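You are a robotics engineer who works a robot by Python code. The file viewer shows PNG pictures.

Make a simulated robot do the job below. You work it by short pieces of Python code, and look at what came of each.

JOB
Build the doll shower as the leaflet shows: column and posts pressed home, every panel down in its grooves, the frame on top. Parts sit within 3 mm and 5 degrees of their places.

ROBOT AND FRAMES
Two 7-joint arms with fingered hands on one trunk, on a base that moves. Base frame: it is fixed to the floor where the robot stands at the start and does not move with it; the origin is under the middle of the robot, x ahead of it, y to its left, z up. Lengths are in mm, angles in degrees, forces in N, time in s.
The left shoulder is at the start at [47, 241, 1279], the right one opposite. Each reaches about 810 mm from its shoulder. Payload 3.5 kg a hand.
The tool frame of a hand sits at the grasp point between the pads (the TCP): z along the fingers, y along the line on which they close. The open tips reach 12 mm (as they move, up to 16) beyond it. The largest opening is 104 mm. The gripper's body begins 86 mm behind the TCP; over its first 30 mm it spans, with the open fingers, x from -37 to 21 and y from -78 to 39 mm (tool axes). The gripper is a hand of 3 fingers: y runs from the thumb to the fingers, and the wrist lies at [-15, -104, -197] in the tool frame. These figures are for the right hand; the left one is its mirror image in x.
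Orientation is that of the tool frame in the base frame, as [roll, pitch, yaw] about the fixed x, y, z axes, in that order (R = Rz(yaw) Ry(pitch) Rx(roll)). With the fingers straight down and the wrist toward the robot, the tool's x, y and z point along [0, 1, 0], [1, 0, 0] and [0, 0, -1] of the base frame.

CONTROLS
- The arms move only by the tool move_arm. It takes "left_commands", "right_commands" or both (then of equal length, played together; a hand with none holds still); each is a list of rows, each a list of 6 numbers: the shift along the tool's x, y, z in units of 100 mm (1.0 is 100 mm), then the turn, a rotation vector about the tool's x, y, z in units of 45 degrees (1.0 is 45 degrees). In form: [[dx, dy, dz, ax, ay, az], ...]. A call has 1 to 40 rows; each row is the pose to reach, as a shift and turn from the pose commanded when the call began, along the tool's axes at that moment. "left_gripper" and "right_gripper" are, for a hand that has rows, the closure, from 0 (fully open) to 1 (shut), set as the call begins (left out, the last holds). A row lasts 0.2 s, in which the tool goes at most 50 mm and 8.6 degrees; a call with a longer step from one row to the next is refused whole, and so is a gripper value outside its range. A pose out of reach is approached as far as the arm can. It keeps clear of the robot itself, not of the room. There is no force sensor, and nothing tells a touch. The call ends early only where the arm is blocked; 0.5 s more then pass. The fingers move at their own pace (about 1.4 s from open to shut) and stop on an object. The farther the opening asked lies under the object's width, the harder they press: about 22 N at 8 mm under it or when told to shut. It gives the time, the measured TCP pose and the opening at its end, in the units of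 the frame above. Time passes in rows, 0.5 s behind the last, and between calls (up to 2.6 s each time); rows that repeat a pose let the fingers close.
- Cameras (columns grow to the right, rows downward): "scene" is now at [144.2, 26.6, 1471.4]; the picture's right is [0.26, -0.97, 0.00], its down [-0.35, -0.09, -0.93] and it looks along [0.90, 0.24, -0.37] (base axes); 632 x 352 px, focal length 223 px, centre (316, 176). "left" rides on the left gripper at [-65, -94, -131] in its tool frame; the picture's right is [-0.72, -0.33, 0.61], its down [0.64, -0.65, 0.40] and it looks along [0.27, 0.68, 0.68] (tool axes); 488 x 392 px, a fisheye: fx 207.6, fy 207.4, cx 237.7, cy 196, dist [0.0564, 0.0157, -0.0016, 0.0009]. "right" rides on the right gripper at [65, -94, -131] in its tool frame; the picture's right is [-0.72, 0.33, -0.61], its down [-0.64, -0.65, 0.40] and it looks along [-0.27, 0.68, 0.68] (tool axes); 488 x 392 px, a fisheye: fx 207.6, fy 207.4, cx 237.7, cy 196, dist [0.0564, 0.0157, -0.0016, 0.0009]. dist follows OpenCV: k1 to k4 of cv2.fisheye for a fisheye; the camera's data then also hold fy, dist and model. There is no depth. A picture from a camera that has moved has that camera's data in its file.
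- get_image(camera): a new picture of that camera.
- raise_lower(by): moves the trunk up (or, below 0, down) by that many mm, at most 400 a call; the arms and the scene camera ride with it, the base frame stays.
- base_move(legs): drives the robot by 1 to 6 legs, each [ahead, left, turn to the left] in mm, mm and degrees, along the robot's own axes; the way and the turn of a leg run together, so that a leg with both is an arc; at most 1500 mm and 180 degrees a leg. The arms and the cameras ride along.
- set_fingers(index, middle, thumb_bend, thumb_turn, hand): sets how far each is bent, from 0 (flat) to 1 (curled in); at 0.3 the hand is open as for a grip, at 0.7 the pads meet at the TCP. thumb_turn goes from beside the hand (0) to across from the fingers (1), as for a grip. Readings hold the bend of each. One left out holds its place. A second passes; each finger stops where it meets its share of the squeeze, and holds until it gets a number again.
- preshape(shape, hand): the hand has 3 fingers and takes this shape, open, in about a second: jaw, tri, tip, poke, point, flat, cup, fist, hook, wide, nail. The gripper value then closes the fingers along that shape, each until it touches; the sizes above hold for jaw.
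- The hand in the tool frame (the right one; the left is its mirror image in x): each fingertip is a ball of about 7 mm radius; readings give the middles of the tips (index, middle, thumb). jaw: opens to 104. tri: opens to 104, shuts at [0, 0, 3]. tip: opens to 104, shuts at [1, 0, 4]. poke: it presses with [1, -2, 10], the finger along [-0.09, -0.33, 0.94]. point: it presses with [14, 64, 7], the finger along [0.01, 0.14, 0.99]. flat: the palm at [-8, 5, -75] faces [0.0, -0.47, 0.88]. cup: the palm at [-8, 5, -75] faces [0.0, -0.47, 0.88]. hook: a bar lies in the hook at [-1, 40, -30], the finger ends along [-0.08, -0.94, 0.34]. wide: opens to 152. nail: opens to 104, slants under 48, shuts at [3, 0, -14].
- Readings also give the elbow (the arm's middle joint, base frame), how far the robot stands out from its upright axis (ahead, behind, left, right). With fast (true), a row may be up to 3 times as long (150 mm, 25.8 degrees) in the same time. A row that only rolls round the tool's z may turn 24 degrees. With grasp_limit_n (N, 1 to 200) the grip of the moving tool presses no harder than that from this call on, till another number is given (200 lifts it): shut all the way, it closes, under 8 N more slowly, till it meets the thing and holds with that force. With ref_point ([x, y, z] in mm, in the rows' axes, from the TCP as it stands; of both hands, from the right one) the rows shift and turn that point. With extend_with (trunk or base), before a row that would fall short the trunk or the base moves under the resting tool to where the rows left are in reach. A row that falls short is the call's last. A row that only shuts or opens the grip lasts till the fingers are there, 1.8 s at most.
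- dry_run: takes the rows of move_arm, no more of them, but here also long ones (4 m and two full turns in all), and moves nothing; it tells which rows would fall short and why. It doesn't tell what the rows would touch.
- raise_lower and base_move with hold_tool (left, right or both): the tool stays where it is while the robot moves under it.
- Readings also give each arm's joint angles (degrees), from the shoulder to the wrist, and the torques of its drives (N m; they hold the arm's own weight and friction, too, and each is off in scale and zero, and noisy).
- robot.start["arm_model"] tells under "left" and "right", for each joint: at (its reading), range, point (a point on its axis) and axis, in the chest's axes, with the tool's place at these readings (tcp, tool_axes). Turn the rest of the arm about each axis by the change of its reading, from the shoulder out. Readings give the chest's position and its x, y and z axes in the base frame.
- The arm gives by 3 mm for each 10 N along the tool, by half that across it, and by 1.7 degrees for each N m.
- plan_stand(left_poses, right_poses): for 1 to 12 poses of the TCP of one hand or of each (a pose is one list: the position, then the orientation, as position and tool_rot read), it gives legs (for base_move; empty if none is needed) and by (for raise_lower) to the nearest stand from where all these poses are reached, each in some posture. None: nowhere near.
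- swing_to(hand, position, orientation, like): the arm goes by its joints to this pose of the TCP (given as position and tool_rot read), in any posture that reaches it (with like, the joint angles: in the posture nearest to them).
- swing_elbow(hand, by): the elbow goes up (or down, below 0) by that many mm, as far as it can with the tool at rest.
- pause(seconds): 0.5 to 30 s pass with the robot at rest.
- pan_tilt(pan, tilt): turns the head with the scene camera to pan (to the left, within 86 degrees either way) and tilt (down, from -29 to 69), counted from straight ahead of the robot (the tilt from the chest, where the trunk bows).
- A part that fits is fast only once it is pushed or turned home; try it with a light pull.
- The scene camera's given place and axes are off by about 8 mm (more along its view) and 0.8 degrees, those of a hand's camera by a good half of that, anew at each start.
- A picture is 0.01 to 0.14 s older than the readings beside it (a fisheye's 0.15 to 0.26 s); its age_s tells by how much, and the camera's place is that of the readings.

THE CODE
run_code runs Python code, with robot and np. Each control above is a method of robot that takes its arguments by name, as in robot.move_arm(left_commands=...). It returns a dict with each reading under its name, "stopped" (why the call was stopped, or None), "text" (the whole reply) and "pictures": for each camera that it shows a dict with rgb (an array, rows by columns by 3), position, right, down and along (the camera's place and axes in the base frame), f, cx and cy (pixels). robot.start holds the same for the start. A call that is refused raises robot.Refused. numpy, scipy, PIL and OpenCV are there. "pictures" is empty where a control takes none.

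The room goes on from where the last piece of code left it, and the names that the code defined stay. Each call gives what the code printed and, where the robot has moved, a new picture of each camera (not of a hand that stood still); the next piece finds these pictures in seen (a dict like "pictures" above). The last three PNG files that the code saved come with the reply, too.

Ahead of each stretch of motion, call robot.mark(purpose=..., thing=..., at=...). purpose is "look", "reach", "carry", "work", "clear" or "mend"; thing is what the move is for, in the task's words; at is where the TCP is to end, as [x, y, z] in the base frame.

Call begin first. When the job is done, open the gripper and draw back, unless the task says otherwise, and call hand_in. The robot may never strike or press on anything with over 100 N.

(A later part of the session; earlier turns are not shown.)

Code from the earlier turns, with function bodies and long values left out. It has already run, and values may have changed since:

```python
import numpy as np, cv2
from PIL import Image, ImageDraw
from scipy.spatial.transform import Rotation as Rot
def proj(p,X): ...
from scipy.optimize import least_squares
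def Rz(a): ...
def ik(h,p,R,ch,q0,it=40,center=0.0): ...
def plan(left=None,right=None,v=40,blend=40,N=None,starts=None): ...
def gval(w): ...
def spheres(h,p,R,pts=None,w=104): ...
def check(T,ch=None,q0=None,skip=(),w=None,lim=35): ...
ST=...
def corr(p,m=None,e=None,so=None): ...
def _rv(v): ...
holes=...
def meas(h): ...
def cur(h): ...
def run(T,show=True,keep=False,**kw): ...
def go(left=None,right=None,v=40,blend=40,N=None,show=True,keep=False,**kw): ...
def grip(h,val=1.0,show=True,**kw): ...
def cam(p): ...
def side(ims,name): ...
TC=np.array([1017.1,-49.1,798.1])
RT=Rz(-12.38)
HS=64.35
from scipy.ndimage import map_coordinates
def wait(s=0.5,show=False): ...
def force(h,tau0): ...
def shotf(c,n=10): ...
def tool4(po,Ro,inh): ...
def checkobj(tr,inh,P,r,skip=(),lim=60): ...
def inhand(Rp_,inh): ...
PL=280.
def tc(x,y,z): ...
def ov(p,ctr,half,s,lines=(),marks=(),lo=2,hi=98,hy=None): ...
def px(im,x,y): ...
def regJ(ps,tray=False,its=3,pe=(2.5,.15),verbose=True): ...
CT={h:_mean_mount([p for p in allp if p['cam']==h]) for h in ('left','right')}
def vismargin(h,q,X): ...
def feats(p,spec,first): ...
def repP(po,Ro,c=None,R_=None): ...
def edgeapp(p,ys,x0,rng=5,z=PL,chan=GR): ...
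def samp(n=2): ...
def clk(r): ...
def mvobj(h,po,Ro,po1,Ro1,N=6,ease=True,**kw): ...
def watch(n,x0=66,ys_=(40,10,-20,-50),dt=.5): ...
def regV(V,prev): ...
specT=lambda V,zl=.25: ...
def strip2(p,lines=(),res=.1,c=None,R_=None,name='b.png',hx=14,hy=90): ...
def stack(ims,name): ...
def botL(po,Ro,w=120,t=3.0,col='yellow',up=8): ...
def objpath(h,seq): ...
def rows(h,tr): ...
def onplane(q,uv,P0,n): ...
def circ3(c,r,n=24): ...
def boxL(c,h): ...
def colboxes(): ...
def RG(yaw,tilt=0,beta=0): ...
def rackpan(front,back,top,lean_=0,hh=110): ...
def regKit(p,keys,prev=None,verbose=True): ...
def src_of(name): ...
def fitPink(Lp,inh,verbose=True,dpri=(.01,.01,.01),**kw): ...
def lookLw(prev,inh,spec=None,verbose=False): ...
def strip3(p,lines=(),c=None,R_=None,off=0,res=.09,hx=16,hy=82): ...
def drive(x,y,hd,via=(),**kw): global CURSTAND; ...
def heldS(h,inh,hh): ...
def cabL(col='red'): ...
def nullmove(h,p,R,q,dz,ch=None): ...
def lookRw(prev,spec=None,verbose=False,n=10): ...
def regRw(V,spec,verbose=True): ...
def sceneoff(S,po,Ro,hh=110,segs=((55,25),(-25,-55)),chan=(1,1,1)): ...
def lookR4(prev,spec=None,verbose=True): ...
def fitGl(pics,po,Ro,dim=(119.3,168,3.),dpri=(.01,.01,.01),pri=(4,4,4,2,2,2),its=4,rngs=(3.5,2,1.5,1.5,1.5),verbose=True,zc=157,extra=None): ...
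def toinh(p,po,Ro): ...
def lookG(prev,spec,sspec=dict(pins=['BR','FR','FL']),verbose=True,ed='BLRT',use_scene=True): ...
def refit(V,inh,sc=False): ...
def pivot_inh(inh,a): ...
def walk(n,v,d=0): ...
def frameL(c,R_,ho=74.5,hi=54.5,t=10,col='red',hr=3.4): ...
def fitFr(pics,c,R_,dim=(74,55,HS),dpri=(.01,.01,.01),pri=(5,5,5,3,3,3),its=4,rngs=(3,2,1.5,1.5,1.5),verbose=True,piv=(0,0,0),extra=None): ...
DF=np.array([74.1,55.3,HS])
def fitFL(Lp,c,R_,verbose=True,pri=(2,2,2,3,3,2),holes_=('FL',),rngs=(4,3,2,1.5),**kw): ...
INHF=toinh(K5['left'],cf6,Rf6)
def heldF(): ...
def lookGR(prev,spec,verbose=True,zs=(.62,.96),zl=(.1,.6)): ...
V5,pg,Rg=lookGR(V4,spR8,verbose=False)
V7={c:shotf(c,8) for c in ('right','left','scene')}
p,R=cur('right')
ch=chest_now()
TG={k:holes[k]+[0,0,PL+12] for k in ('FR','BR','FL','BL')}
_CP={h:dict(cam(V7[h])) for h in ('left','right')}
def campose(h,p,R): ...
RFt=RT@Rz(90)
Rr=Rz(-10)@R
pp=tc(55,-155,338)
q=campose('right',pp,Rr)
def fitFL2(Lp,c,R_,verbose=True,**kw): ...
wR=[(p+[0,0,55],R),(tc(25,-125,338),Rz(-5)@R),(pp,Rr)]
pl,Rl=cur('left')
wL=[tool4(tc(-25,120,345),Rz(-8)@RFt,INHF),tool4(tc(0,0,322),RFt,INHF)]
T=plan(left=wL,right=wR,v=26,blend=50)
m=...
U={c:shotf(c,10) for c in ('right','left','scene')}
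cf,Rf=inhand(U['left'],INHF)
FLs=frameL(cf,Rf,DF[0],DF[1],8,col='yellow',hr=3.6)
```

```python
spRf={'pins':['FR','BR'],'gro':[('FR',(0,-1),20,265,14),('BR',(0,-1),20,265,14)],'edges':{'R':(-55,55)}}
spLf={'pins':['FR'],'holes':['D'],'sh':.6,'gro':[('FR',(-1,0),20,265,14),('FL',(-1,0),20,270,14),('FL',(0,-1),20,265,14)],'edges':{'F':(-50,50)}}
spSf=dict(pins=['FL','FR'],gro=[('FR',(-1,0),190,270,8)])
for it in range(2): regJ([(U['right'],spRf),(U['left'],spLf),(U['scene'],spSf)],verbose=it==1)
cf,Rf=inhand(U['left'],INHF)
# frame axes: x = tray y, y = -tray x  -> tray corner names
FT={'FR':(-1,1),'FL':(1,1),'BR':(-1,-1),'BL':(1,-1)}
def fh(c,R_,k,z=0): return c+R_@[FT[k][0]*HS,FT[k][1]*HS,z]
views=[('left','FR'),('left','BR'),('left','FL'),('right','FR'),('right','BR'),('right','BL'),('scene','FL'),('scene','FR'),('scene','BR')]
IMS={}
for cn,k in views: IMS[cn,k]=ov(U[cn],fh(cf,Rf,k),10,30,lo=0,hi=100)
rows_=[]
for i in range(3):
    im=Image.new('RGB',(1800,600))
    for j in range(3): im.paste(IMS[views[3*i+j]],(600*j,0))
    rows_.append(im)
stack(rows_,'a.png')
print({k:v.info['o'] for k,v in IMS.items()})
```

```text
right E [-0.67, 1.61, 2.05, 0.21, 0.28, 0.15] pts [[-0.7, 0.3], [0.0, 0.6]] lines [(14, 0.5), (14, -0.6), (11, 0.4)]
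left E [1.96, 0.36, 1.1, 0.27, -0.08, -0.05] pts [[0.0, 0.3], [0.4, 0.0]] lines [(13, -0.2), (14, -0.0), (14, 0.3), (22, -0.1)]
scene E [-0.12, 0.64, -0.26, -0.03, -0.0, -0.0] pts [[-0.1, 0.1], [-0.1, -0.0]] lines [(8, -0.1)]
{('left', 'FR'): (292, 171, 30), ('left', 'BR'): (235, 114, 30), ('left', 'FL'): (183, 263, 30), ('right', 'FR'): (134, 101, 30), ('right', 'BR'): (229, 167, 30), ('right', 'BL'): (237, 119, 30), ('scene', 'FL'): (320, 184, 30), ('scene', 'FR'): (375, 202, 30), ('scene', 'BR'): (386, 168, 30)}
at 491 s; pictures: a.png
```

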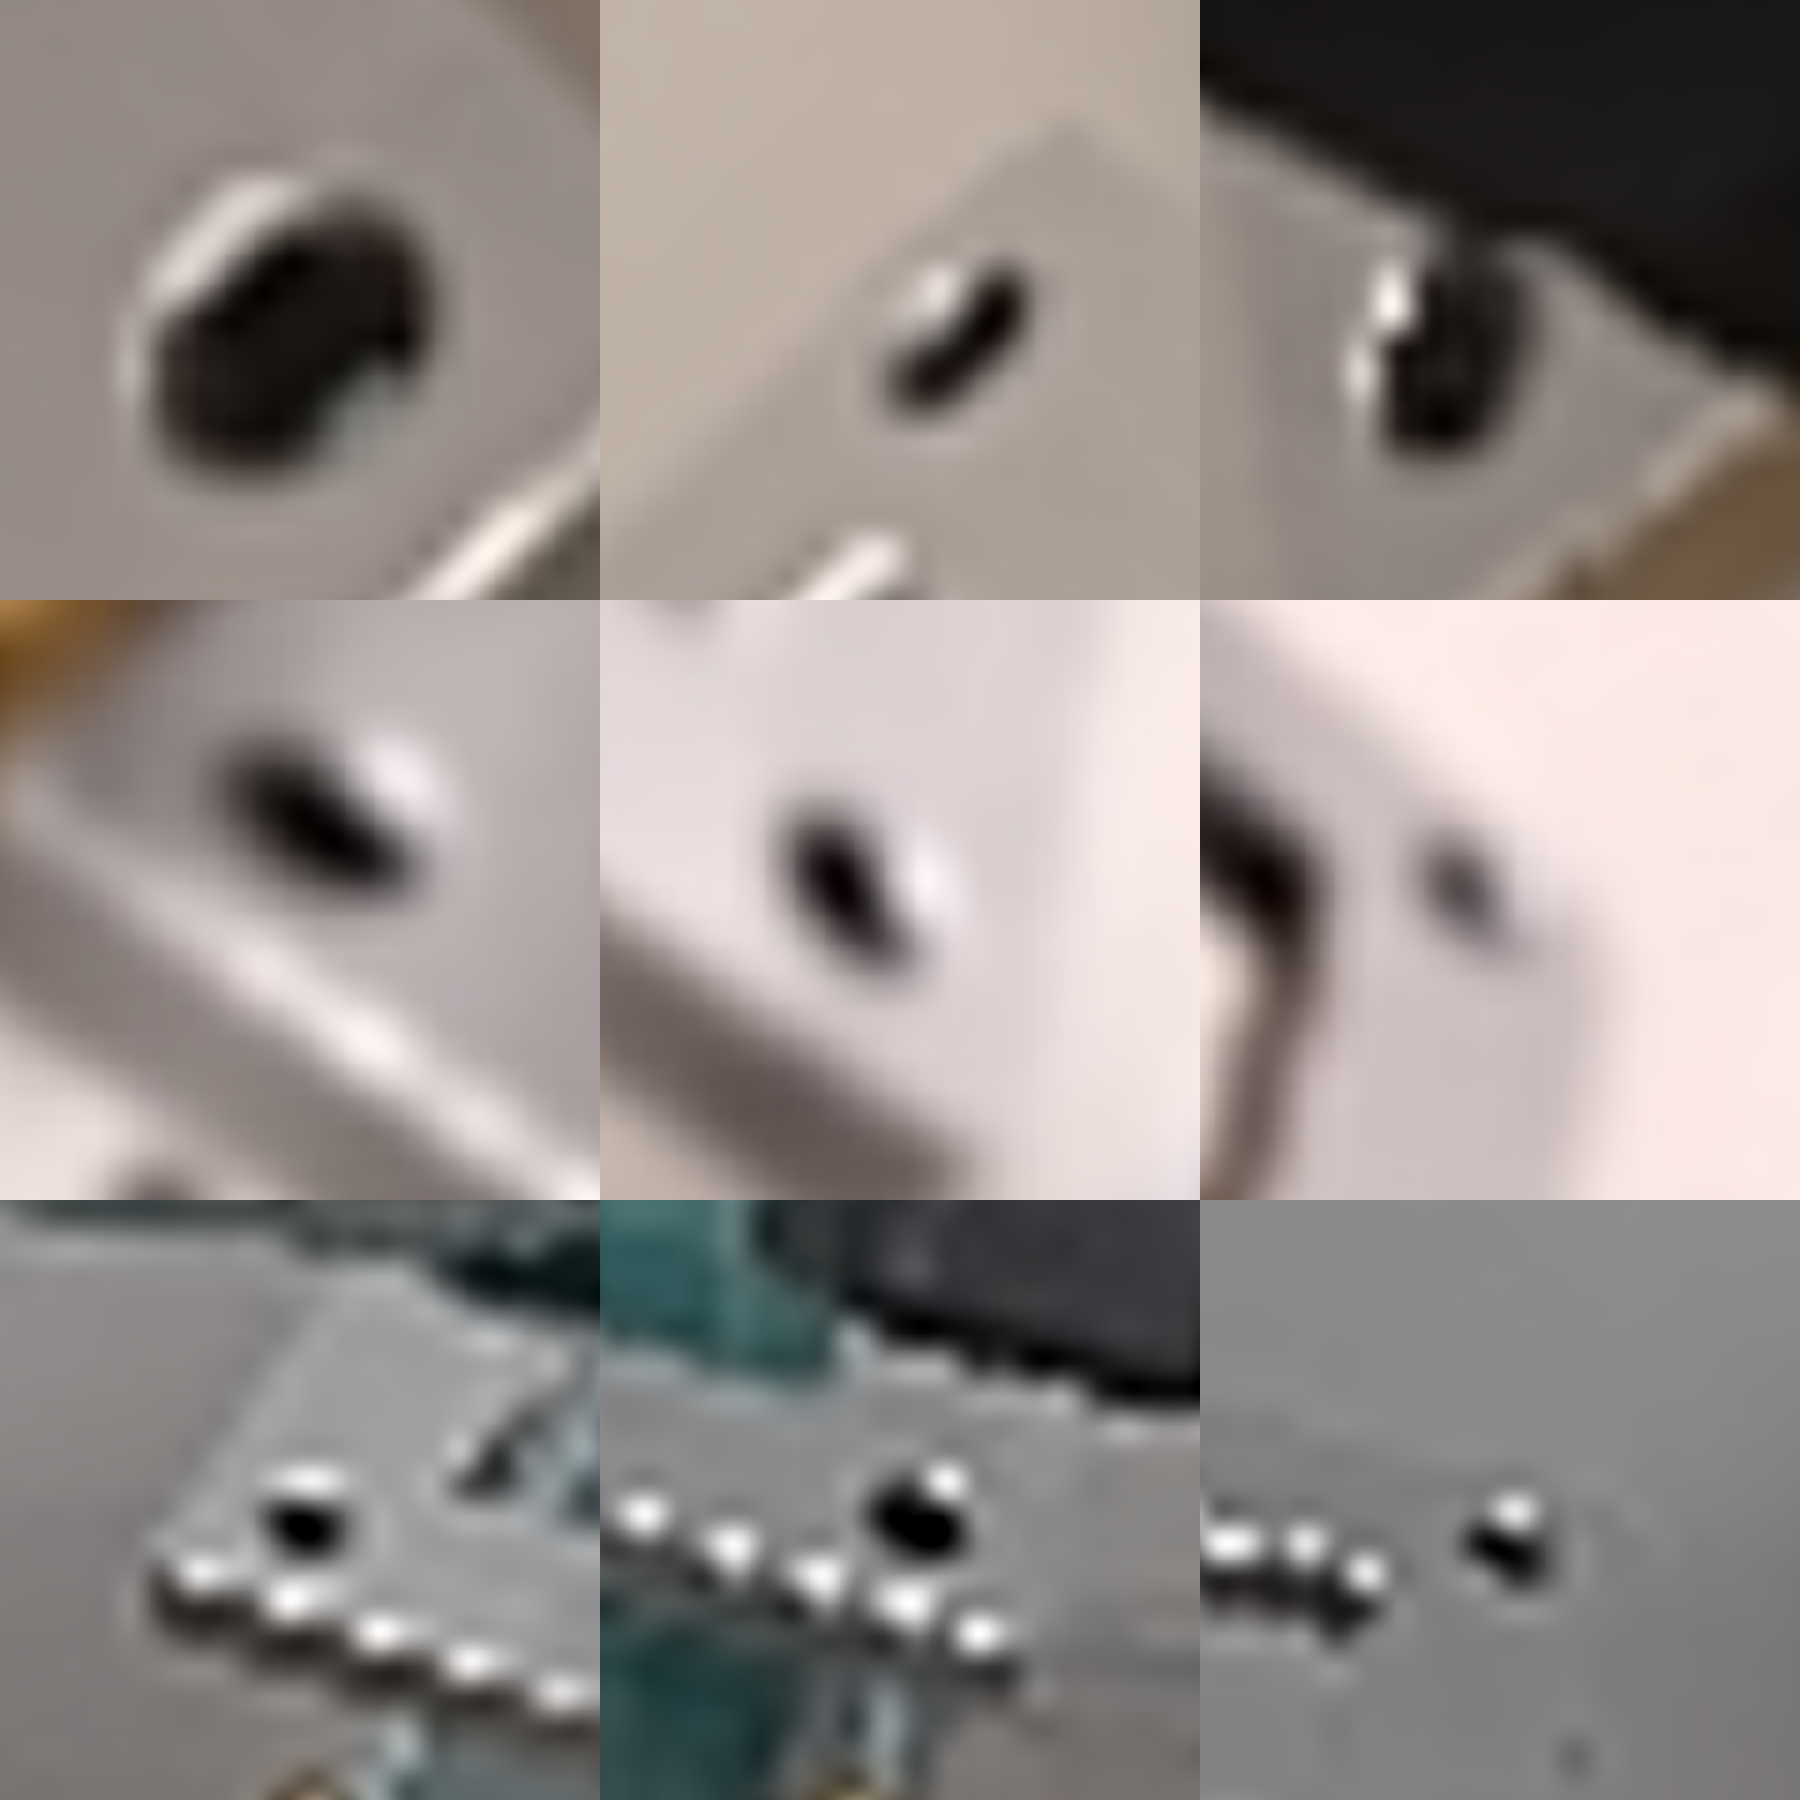

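```python
clicks={('left','FR'):(287,332),('left','BR'):(353,326),('left','FL'):(246,348),('right','FR'):(330,215),('right','BR'):(255,286),('right','BL'):(268,284),('scene','FL'):(308,316),('scene','FR'):(320,314),('scene','BR'):(309,341)}
UV={k:np.array(px(IMS[k],*v),float) for k,v in clicks.items()}
def darkc(p,uv,r=3.0):
    I=p['f32'].mean(2); u=np.array(uv,float)
    for it in range(4):
        g=np.arange(-r-1.5,r+1.51,.25); X,Y=np.meshgrid(g,g); A=map_coordinates(I,[u[1]+Y,u[0]+X],order=1); D=np.hypot(X,Y)
        bg=np.median(A[(D>r)&(D<r+1.5)]); lo=A[D<r].min(); w=np.maximum(bg-.45*(bg-lo)-A,0)*(D<r); u=u+[np.sum(w*X)/w.sum(),np.sum(w*Y)/w.sum()]
    return u
RAD={'left':{'FR':6,'BR':3.5,'FL':3.5},'right':{'FR':4,'BR':3.5,'BL':2.5},'scene':{'FL':2.5,'FR':2.5,'BR':2.5}}
OFFS={k:UV[k]-darkc(U[k[0]],UV[k],RAD[k[0]][k[1]]) for k in UV}; print({k:np.round(v,2).tolist() for k,v in OFFS.items()})
SGF={'left':.3,'right':.35,'scene':.25}
def fitH(U,UV,c,R_,verbose=True,pri=(5,5,5,5,5,5)):
    Q={cn:cam(U[cn]) for cn in U}; mk=lambda x:(c+R_@x[:3],R_@_rv(np.radians(x[3:])))
    def res(x): cc,RR_=mk(x); return np.concatenate([(proj(Q[cn],fh(cc,RR_,k))-uv)/SGF[cn] for (cn,k),uv in UV.items()]+[x/np.array(pri)])
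    s=least_squares(res,np.zeros(6),loss='soft_l1',f_scale=1.5); cc,RR_=mk(s.x)
    if verbose: print({cn[0]+k:np.round(proj(Q[cn],fh(cc,RR_,k))-uv,1).tolist() for (cn,k),uv in UV.items()},'sd',np.round(np.sqrt(np.diag(np.linalg.inv(s.jac.T@s.jac))),2))
    return cc,RR_
def repF(c,R_): print('centre',RT.T@(c-tc(0,0,288)),'rot(tray)',np.degrees(Rot.from_matrix(RT.T@R_@Rz(-90)).as_rotvec()).round(2).tolist(),{k:np.round(RT.T@(fh(c,R_,k,-8)-holes[k])-[0,0,PL],1).tolist() for k in FT})
c1,R1=fitH(U,UV,cf,Rf); repF(c1,R1)
c2,R2=fitH(U,{k:v for k,v in UV.items() if k[0]=='left'},cf,Rf); repF(c2,R2)
c3,R3=fitH(U,{k:v for k,v in UV.items() if k[0]!='left'},cf,Rf); repF(c3,R3)
FLs=frameL(c1,R1,DF[0],DF[1],8,col='yellow',hr=3.6)
side([ov(U['left'],(262,205),100,5,FLs+cabL()),ov(U['right'],tc(0,0,300),75,6.5,FLs+cabL())],'a.png')
```

```text
{('left', 'FR'): [-0.24, -0.34], ('left', 'BR'): [-0.48, -0.61], ('left', 'FL'): [-0.25, -0.42], ('right', 'FR'): [0.71, -0.32], ('right', 'BR'): [0.46, -0.09], ('right', 'BL'): [0.26, -0.23], ('scene', 'FL'): [0.12, -0.41], ('scene', 'FR'): [0.1, -0.4], ('scene', 'BR'): [0.15, -0.38]}
{'lFR': [0.0, -0.1], 'lBR': [-0.0, 0.4], 'lFL': [-0.0, 0.1], 'rFR': [-0.5, -0.3], 'rBR': [0.7, 0.3], 'rBL': [0.5, 0.5], 'sFL': [-0.2, 0.0], 'sFR': [0.0, 0.2], 'sBR': [0.0, -0.1]} sd [0.2 0.2 0.3 0.2 0.2 0.1]
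centre [-2.2  0.3 35.4] rot(tray) [-0.28, 1.25, -0.53] {'FR': [-3.0, 0.9, 37.1], 'FL': [-1.8, 0.9, 36.4], 'BR': [-3.0, -0.3, 34.3], 'BL': [-1.8, -0.3, 33.6]}
{'lFR': [0.0, 0.0], 'lBR': [-0.0, 0.0], 'lFL': [0.0, -0.0]} sd [0.2 0.4 0.4 0.3 0.3 0.2]
centre [-2.1  0.2 35.5] rot(tray) [-0.41, 1.1, -0.73] {'FR': [-3.1, 1.0, 37.2], 'FL': [-1.5, 1.0, 36.2], 'BR': [-3.1, -0.7, 34.7], 'BL': [-1.5, -0.7, 33.8]}
{'rFR': [-0.3, -0.2], 'rBR': [0.4, 0.4], 'rBL': [0.1, 0.1], 'sFL': [-0.3, 0.0], 'sFR': [0.1, 0.1], 'sBR': [-0.3, 0.0]} sd [0.4 0.3 0.4 0.3 0.3 0.2]
centre [-2.5  0.6 35.3] rot(tray) [-0.05, 1.67, -0.13] {'FR': [-2.8, 0.8, 37.3], 'FL': [-2.5, 0.7, 37.1], 'BR': [-2.9, 0.5, 33.5], 'BL': [-2.6, 0.5, 33.4]}
at 491 s; pictures: a.png
```

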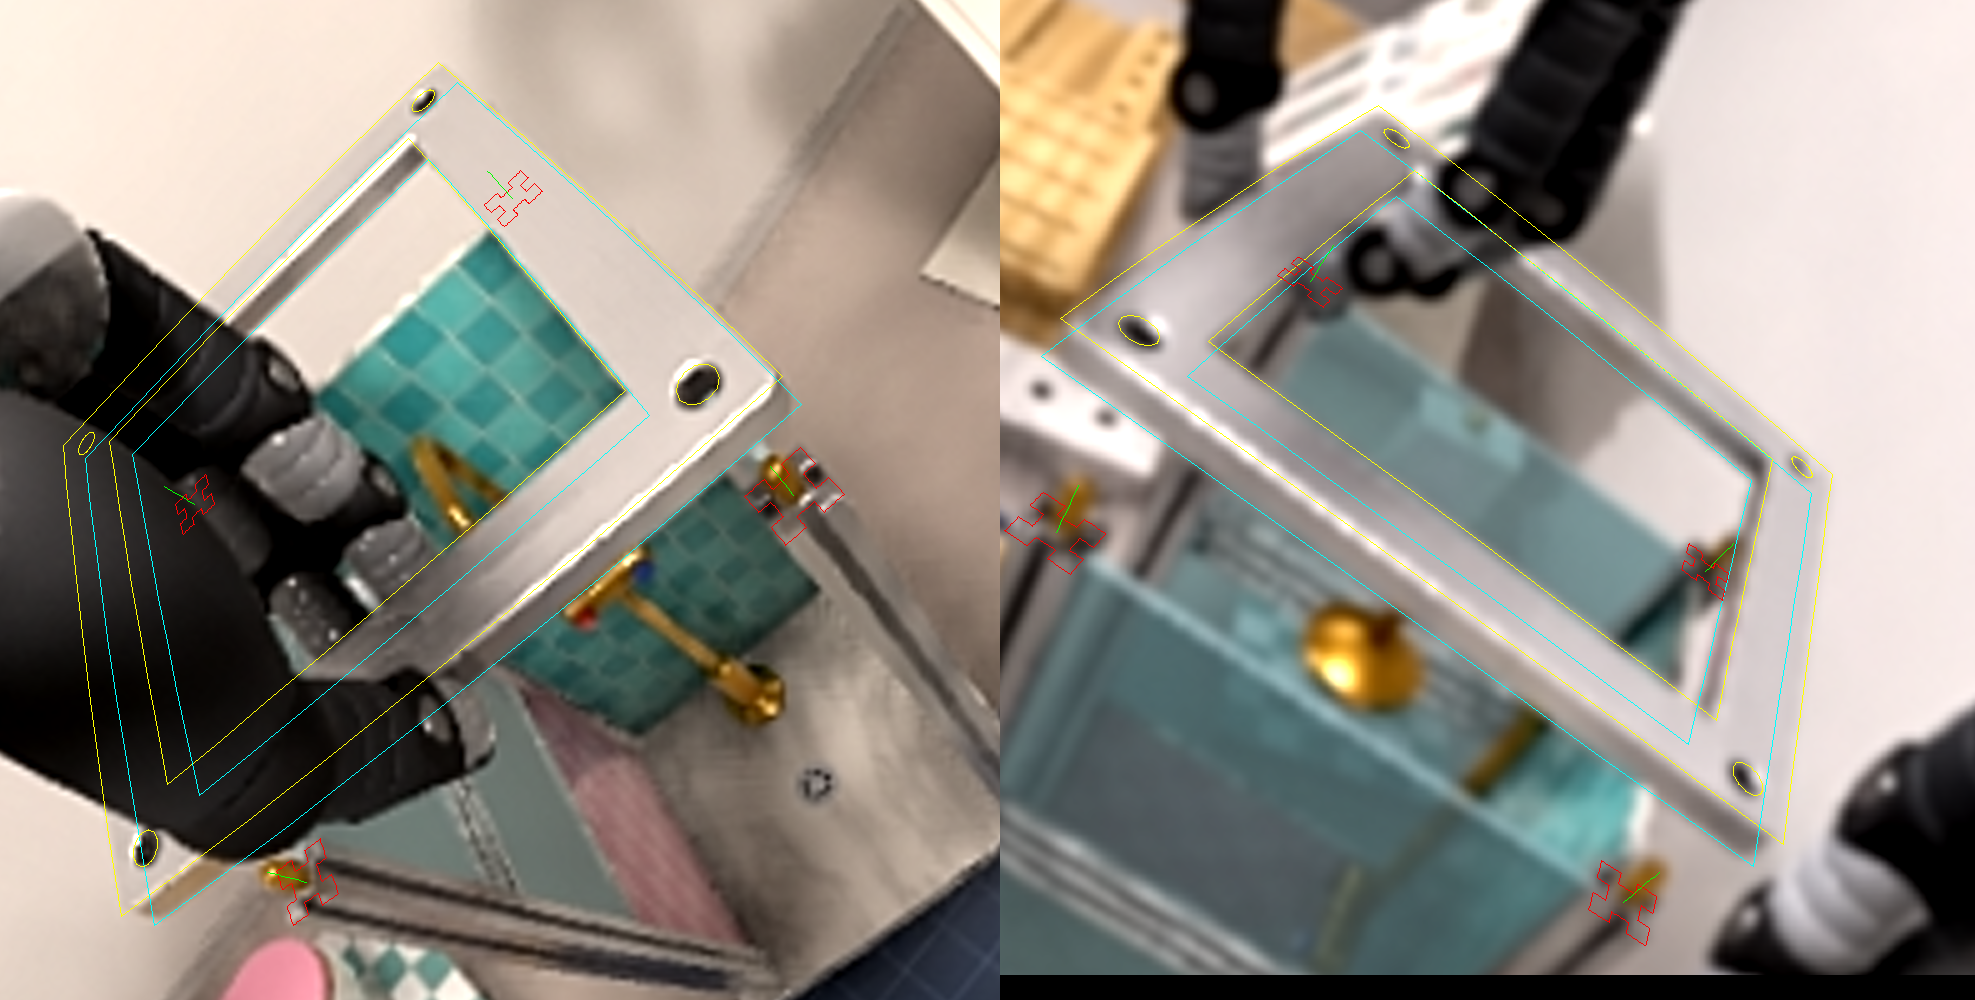

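```python
INHF=toinh(U['left'],c1,R1)
robot.mark(purpose='carry',thing='top frame',at=[round(float(a)) for a in tool4(tc(0,0,303),RFt,INHF)[0]])
mvobj('left',c1,R1,tc(0,0,288+15.5),Rz(-0.05)@RFt,N=6)
wait(0.8)
def staticreg(p,ref,pts):
    """give a resting camera's new picture the pose of its reference picture, corrected by the shift of fixed points"""
    q=cam(ref); A=np.uint8(np.clip(ref['f32'].mean(2),0,255)); B_=p['f32'].mean(2); B_=np.uint8(np.clip(B_*ref['f32'].mean()/p['f32'].mean(),0,255))
    U0=np.array([proj(q,X) for X in pts],np.float32); U1,st_,_=cv2.calcOpticalFlowPyrLK(A,B_,U0[:,None],None,winSize=(13,13),maxLevel=1); U1=U1[:,0]
    def res(e,pr=True): qq=corr(p,None,e); r=np.concatenate([(proj(qq,X)-u)/.15 for X,u in zip(pts,U1)]); return np.concatenate([r,(e-ref['E'])/np.array([1.5]*3+[.15]*3)])
    p['E']=least_squares(res,ref['E'],loss='cauchy').x; return np.round(U1-U0,1).tolist()
PR=[tc(-HS,-HS-7,110),tc(HS,-HS-7,110),tc(-78,-78,0),tc(78,-78,0),tc(-55,-HS,196),tc(55,-HS,196),tc(-HS,-HS-7,275),tc(HS,-HS-7,275)]
PS=[tc(38,0,152),tc(42,0,10),tc(0,0,0),tc(-HS,HS,275),tc(-HS,-HS,270),tc(0,HS,110)]
def lookF(prev,c,R_,verbose=True,spl=None):
    Vn={cn:shotf(cn,10) for cn in ('right','left','scene')}
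    for cn in Vn: Vn[cn]['E']=prev[cn]['E'].copy()
    a=staticreg(Vn['right'],U['right'],PR); b=staticreg(Vn['scene'],U['scene'],PS)
    if verbose: print(a,b)
    for it in range(2): regJ([(Vn['left'],spl or spLg_)],verbose=verbose and it==1)
    uv={}
    for (cn,k) in UV:
        g=UV[cn,k] if cn=='left' else np.array(proj(cam(Vn[cn]),fh(c,R_,k)))
        uv[cn,k]=darkc(Vn[cn],g-OFFS[cn,k],RAD[cn][k])+OFFS[cn,k]
    print('left holes moved',{k:np.round(uv[cn,k]-UV[cn,k],1).tolist() for cn,k in UV if cn=='left'})
    out=[]
    for sel in (('left',),('right','scene'),('left','right','scene')):
        cc,RR_=fitH(Vn,{k:v for k,v in uv.items() if k[0] in sel},c,R_,verbose=verbose and len(sel)==3); repF(cc,RR_)
    FLs=frameL(cc,RR_,DF[0],DF[1],8,col='yellow',hr=3.6); pinL=[([holes[k]+[0,0,PL],holes[k]+[0,0,PL+12]],'lime') for k in FT]
    side([ov(Vn['left'],(262,205),100,5,FLs+pinL),ov(Vn['right'],tc(0,0,290),75,6.5,FLs+pinL)],'a.png')
    side([ov(Vn['left'],holes['FR']+[0,0,290],20,15),ov(Vn['right'],holes['FR']+[0,0,290],20,15),ov(Vn['scene'],tc(-20,0,290),45,8,hy=38)],'b.png')
    return Vn,cc,RR_
spLg_=dict(spLf); spLg_['pins']=[]
U2,c2,R2=lookF(U,tc(0,0,303.5),RFt)
```

```text
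[[0.10000000149011612, -0.30000001192092896], [-0.0, -0.0], [-0.0, -0.10000000149011612], [-0.10000000149011612, 0.0], [-0.10000000149011612, 0.20000000298023224], [0.0, -0.10000000149011612], [0.10000000149011612, -0.4000000059604645], [-0.4000000059604645, 0.10000000149011612]] [[4.599999904632568, 8.100000381469727], [0.0, 0.0], [0.0, 0.10000000149011612], [0.0, 0.30000001192092896], [7.400000095367432, -2.9000000953674316], [0.0, 0.0]]
left E [-0.53, -1.28, -1.22, 0.13, -0.06, 0.01] pts [[0.4, 0.1]] lines [(13, -0.1), (14, 0.0), (14, 0.2), (22, 0.1)]
left holes moved {'FR': [0.0, -0.0], 'BR': [0.1, 0.0], 'FL': [-0.0, 0.0]}
centre [ 0.6 -0.9 16.6] rot(tray) [-0.14, 0.24, -0.21] {'FR': [0.3, -0.7, 17.0], 'FL': [0.8, -0.7, 16.7], 'BR': [0.3, -1.1, 16.5], 'BL': [0.8, -1.1, 16.2]}
centre [ 0.1 -1.  15.4] rot(tray) [0.36, 1.34, 0.68] {'FR': [0.7, -1.7, 16.5], 'FL': [-0.8, -1.7, 17.3], 'BR': [0.7, -0.2, 13.5], 'BL': [-0.8, -0.2, 14.3]}
{'lFR': [0.3, -0.2], 'lBR': [0.3, 0.9], 'lFL': [0.2, 0.2], 'rFR': [0.1, -0.7], 'rBR': [1.2, 0.3], 'rBL': [0.9, 0.1], 'sFL': [-0.2, -0.2], 'sFR': [-0.3, 0.2], 'sBR': [0.1, -0.4]} sd [0.2 0.3 0.3 0.3 0.2 0.2]
centre [ 0.6 -0.8 15.9] rot(tray) [0.14, 0.64, 0.14] {'FR': [0.7, -0.9, 16.5], 'FL': [0.3, -0.9, 16.8], 'BR': [0.6, -0.6, 15.0], 'BL': [0.3, -0.6, 15.4]}
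at 493 s; pictures: scene, left, a.png, b.png
```

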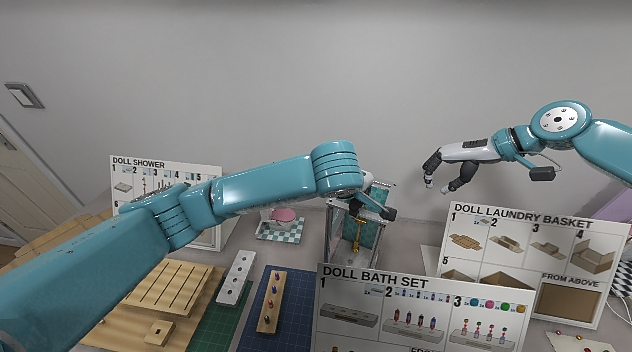

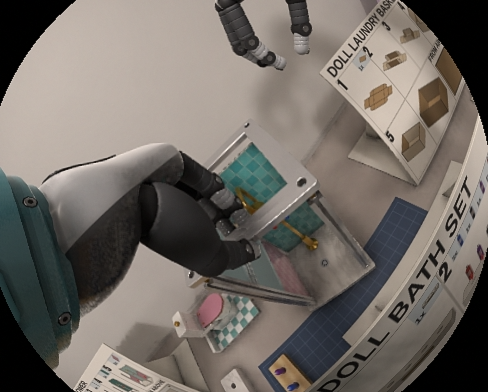

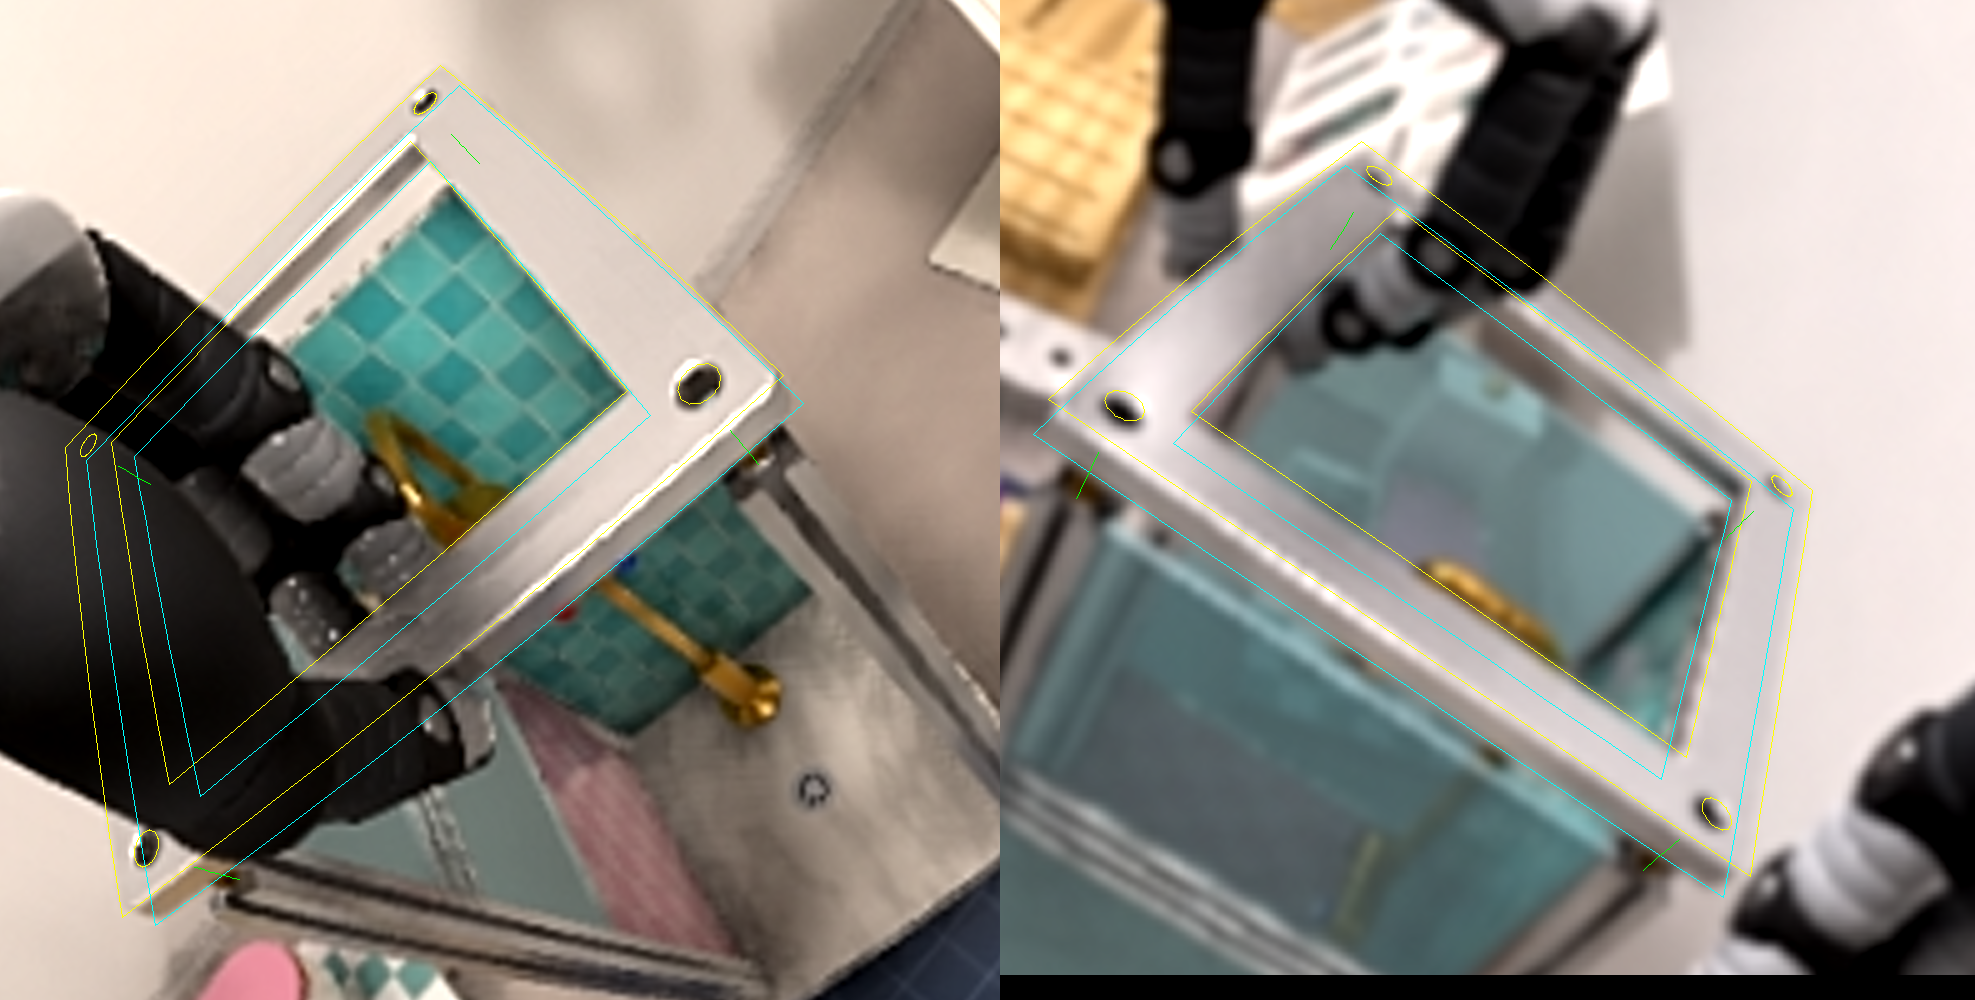

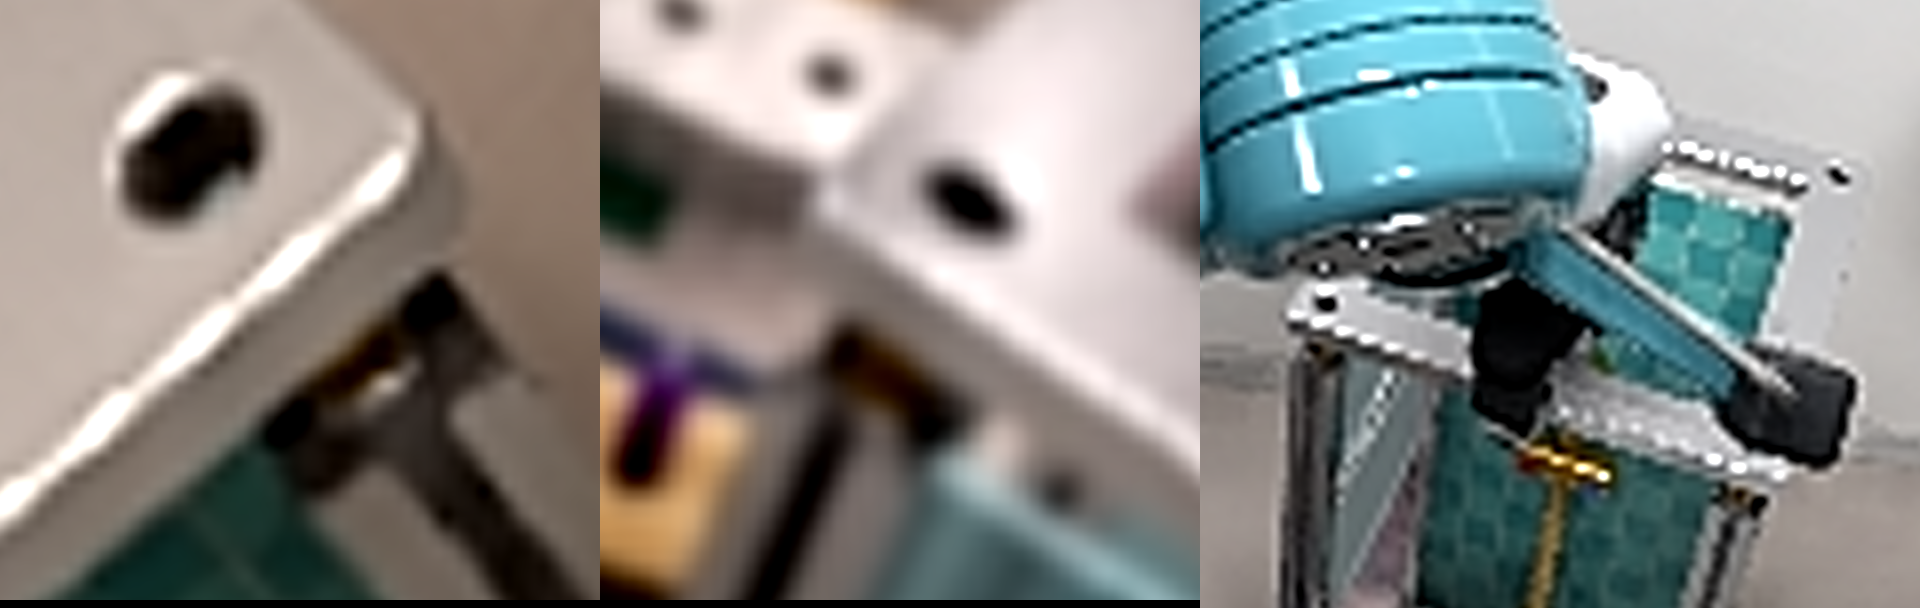

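```python
for k in [('scene','FR')]: UV.pop(k)
tauL=np.array(ST['left_joint torques']); m0=meas('left')
R3=_rv(RT@np.radians([0,-.3,0]))@R2; c3=c2+RT@[-.4,.8,-1.0]
robot.mark(purpose='work',thing='top frame',at=[round(float(a)) for a in cur('left')[0]-[0,0,16]])
run({'left':objpath('left',[(c2,R2,0),(c3,R3,2),(c3+[0,0,-8.5],R3,5)])},keep=True,show=False)
wait(0.6); print(RT.T@(meas('left')[0]-m0[0]),'F',force('left',tauL))
U3,c3,R3=lookF(U2,c3+[0,0,-8.5],R3,verbose=False)
```

```text
[ 1.3 -0.6 -8.7] F [-0.2 -0.3 -0.4]
left holes moved {'FR': [-0.8, -0.1], 'BR': [-0.8, 0.4], 'FL': [-0.5, 0.2]}
centre [0.8 1.  7.9] rot(tray) [0.29, -0.24, 0.15] {'FR': [1.0, 0.9, 7.4], 'FL': [0.7, 0.9, 8.0], 'BR': [1.0, 1.2, 7.9], 'BL': [0.7, 1.2, 8.5]}
centre [0.8 1.7 6.1] rot(tray) [0.62, 0.5, -0.08] {'FR': [0.7, 1.9, 5.9], 'FL': [0.9, 1.9, 7.3], 'BR': [0.7, 1.7, 4.8], 'BL': [0.8, 1.7, 6.2]}
centre [0.8 1.  7.2] rot(tray) [0.23, 0.37, 0.11] {'FR': [0.9, 0.9, 7.3], 'FL': [0.6, 0.9, 7.9], 'BR': [0.9, 1.2, 6.5], 'BL': [0.6, 1.2, 7.0]}
at 496 s; pictures: scene, left, a.png, b.png
```

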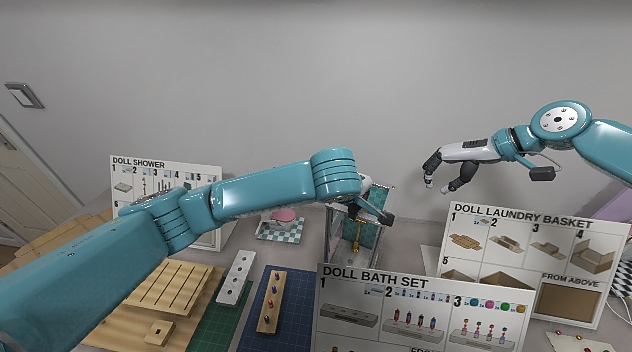

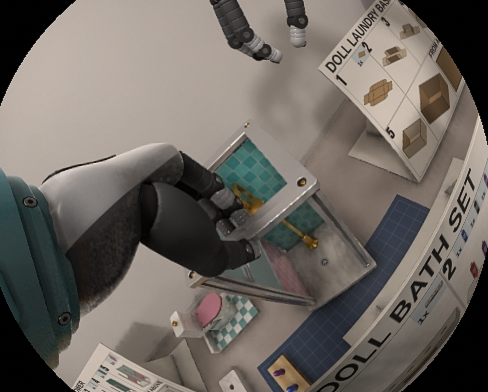

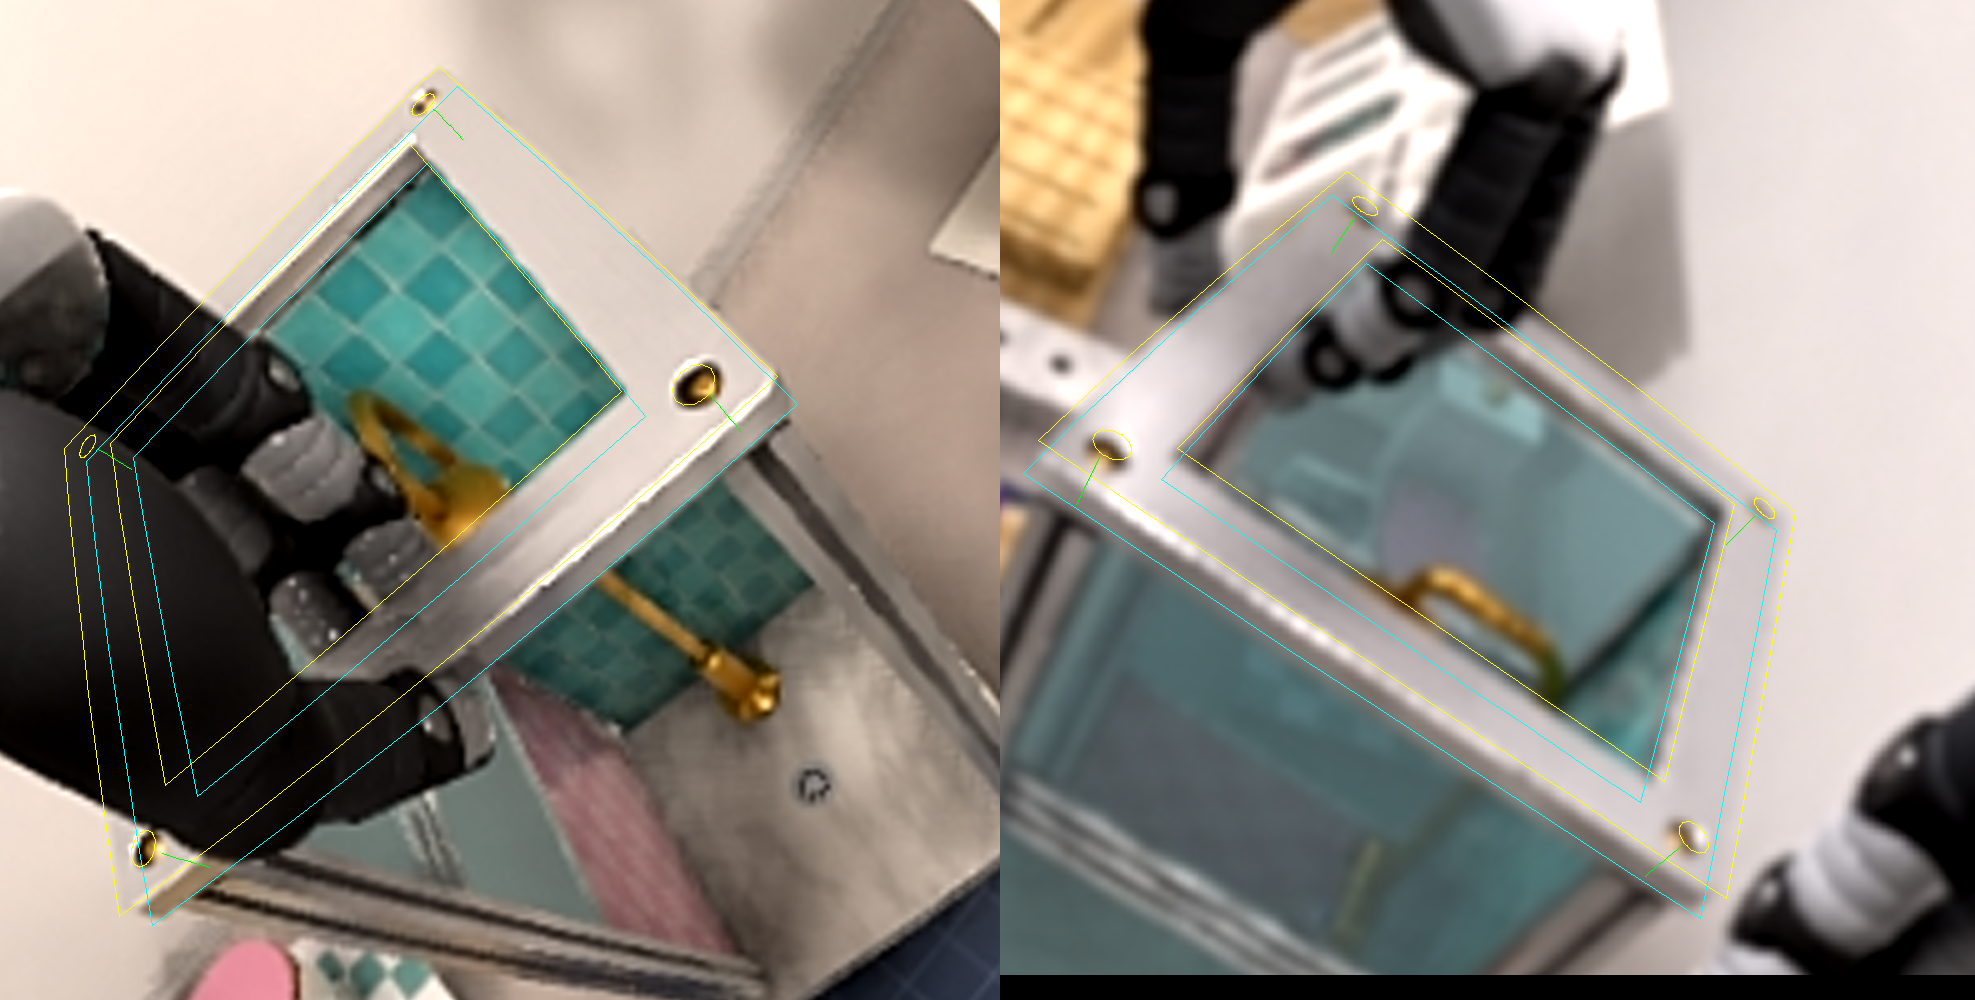

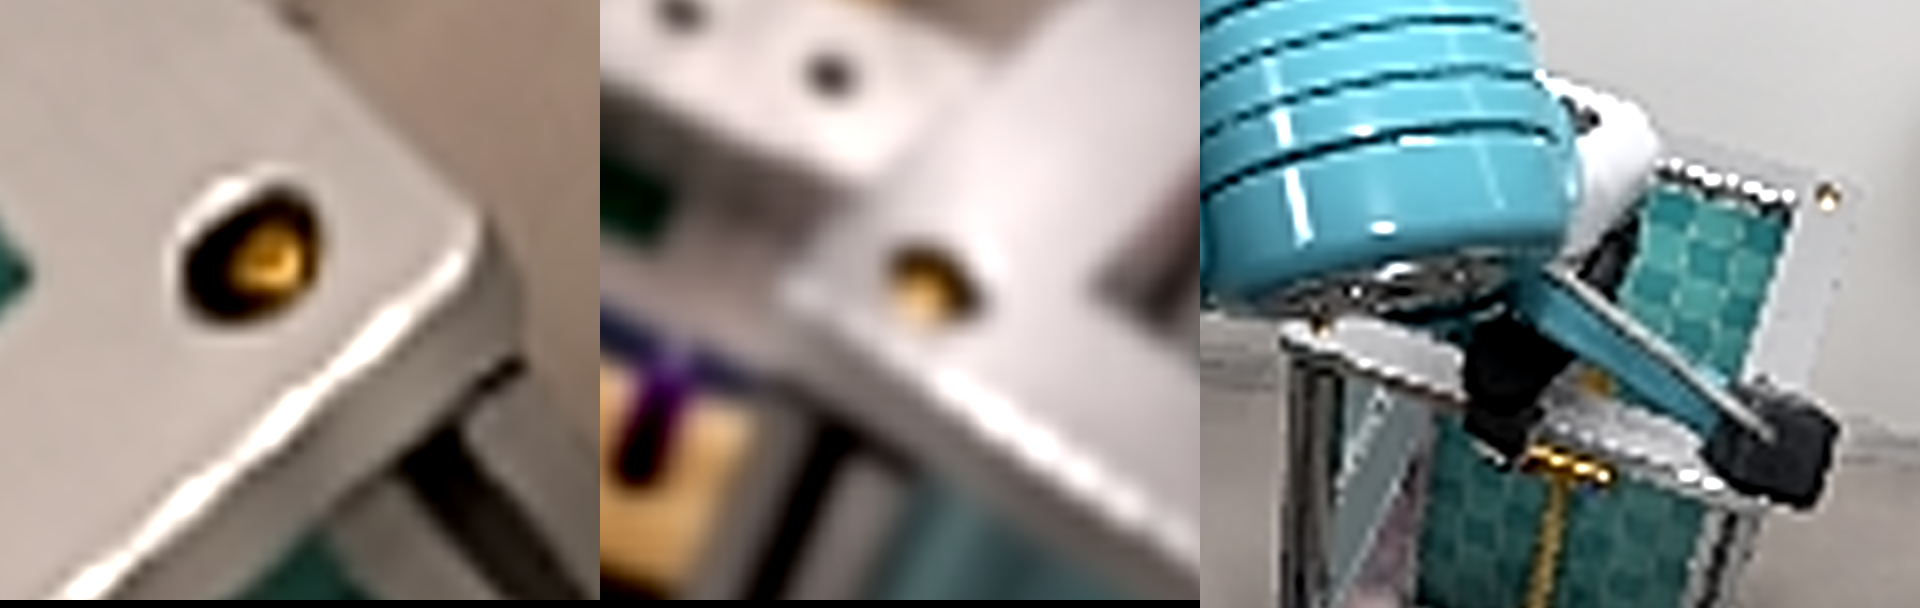

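```python
m0=meas('left'); p,R=cur('left')
go(left=[(p+RT@[-.3,-.3,-10.5],R)],N=5,keep=True,show=False)
wait(0.6); print(RT.T@(meas('left')[0]-m0[0]),'F',force('left',tauL))
U4={cn:shotf(cn,10) for cn in ('right','left','scene')}
for cn in U4: U4[cn]['E']=U3[cn]['E'].copy()
staticreg(U4['right'],U['right'],PR[:6]); staticreg(U4['scene'],U['scene'],PS[1:3]+PS[5:])
for it in range(2): regJ([(U4['left'],spLg_)],verbose=False)
FLs=frameL(tc(0,0,287.5),RFt,DF[0],DF[1],7.5,col='yellow',hr=3.6); pinL=[([holes[k]+[0,0,PL+7.5],holes[k]+[0,0,PL+12]],'lime') for k in FT]
side([ov(U4['left'],(262,205),100,5,FLs+pinL),ov(U4['right'],tc(0,0,285),75,6.5,FLs+pinL)],'a.png')
side([ov(U4['left'],(262,205),100,5),ov(U4['right'],tc(0,0,285),75,6.5)],'b.png')
```

```text
[-1.4 -0.7 -5.5] F [  0.3  -0.3 -11.7]
at 498 s; pictures: scene, left, a.png, b.png
```

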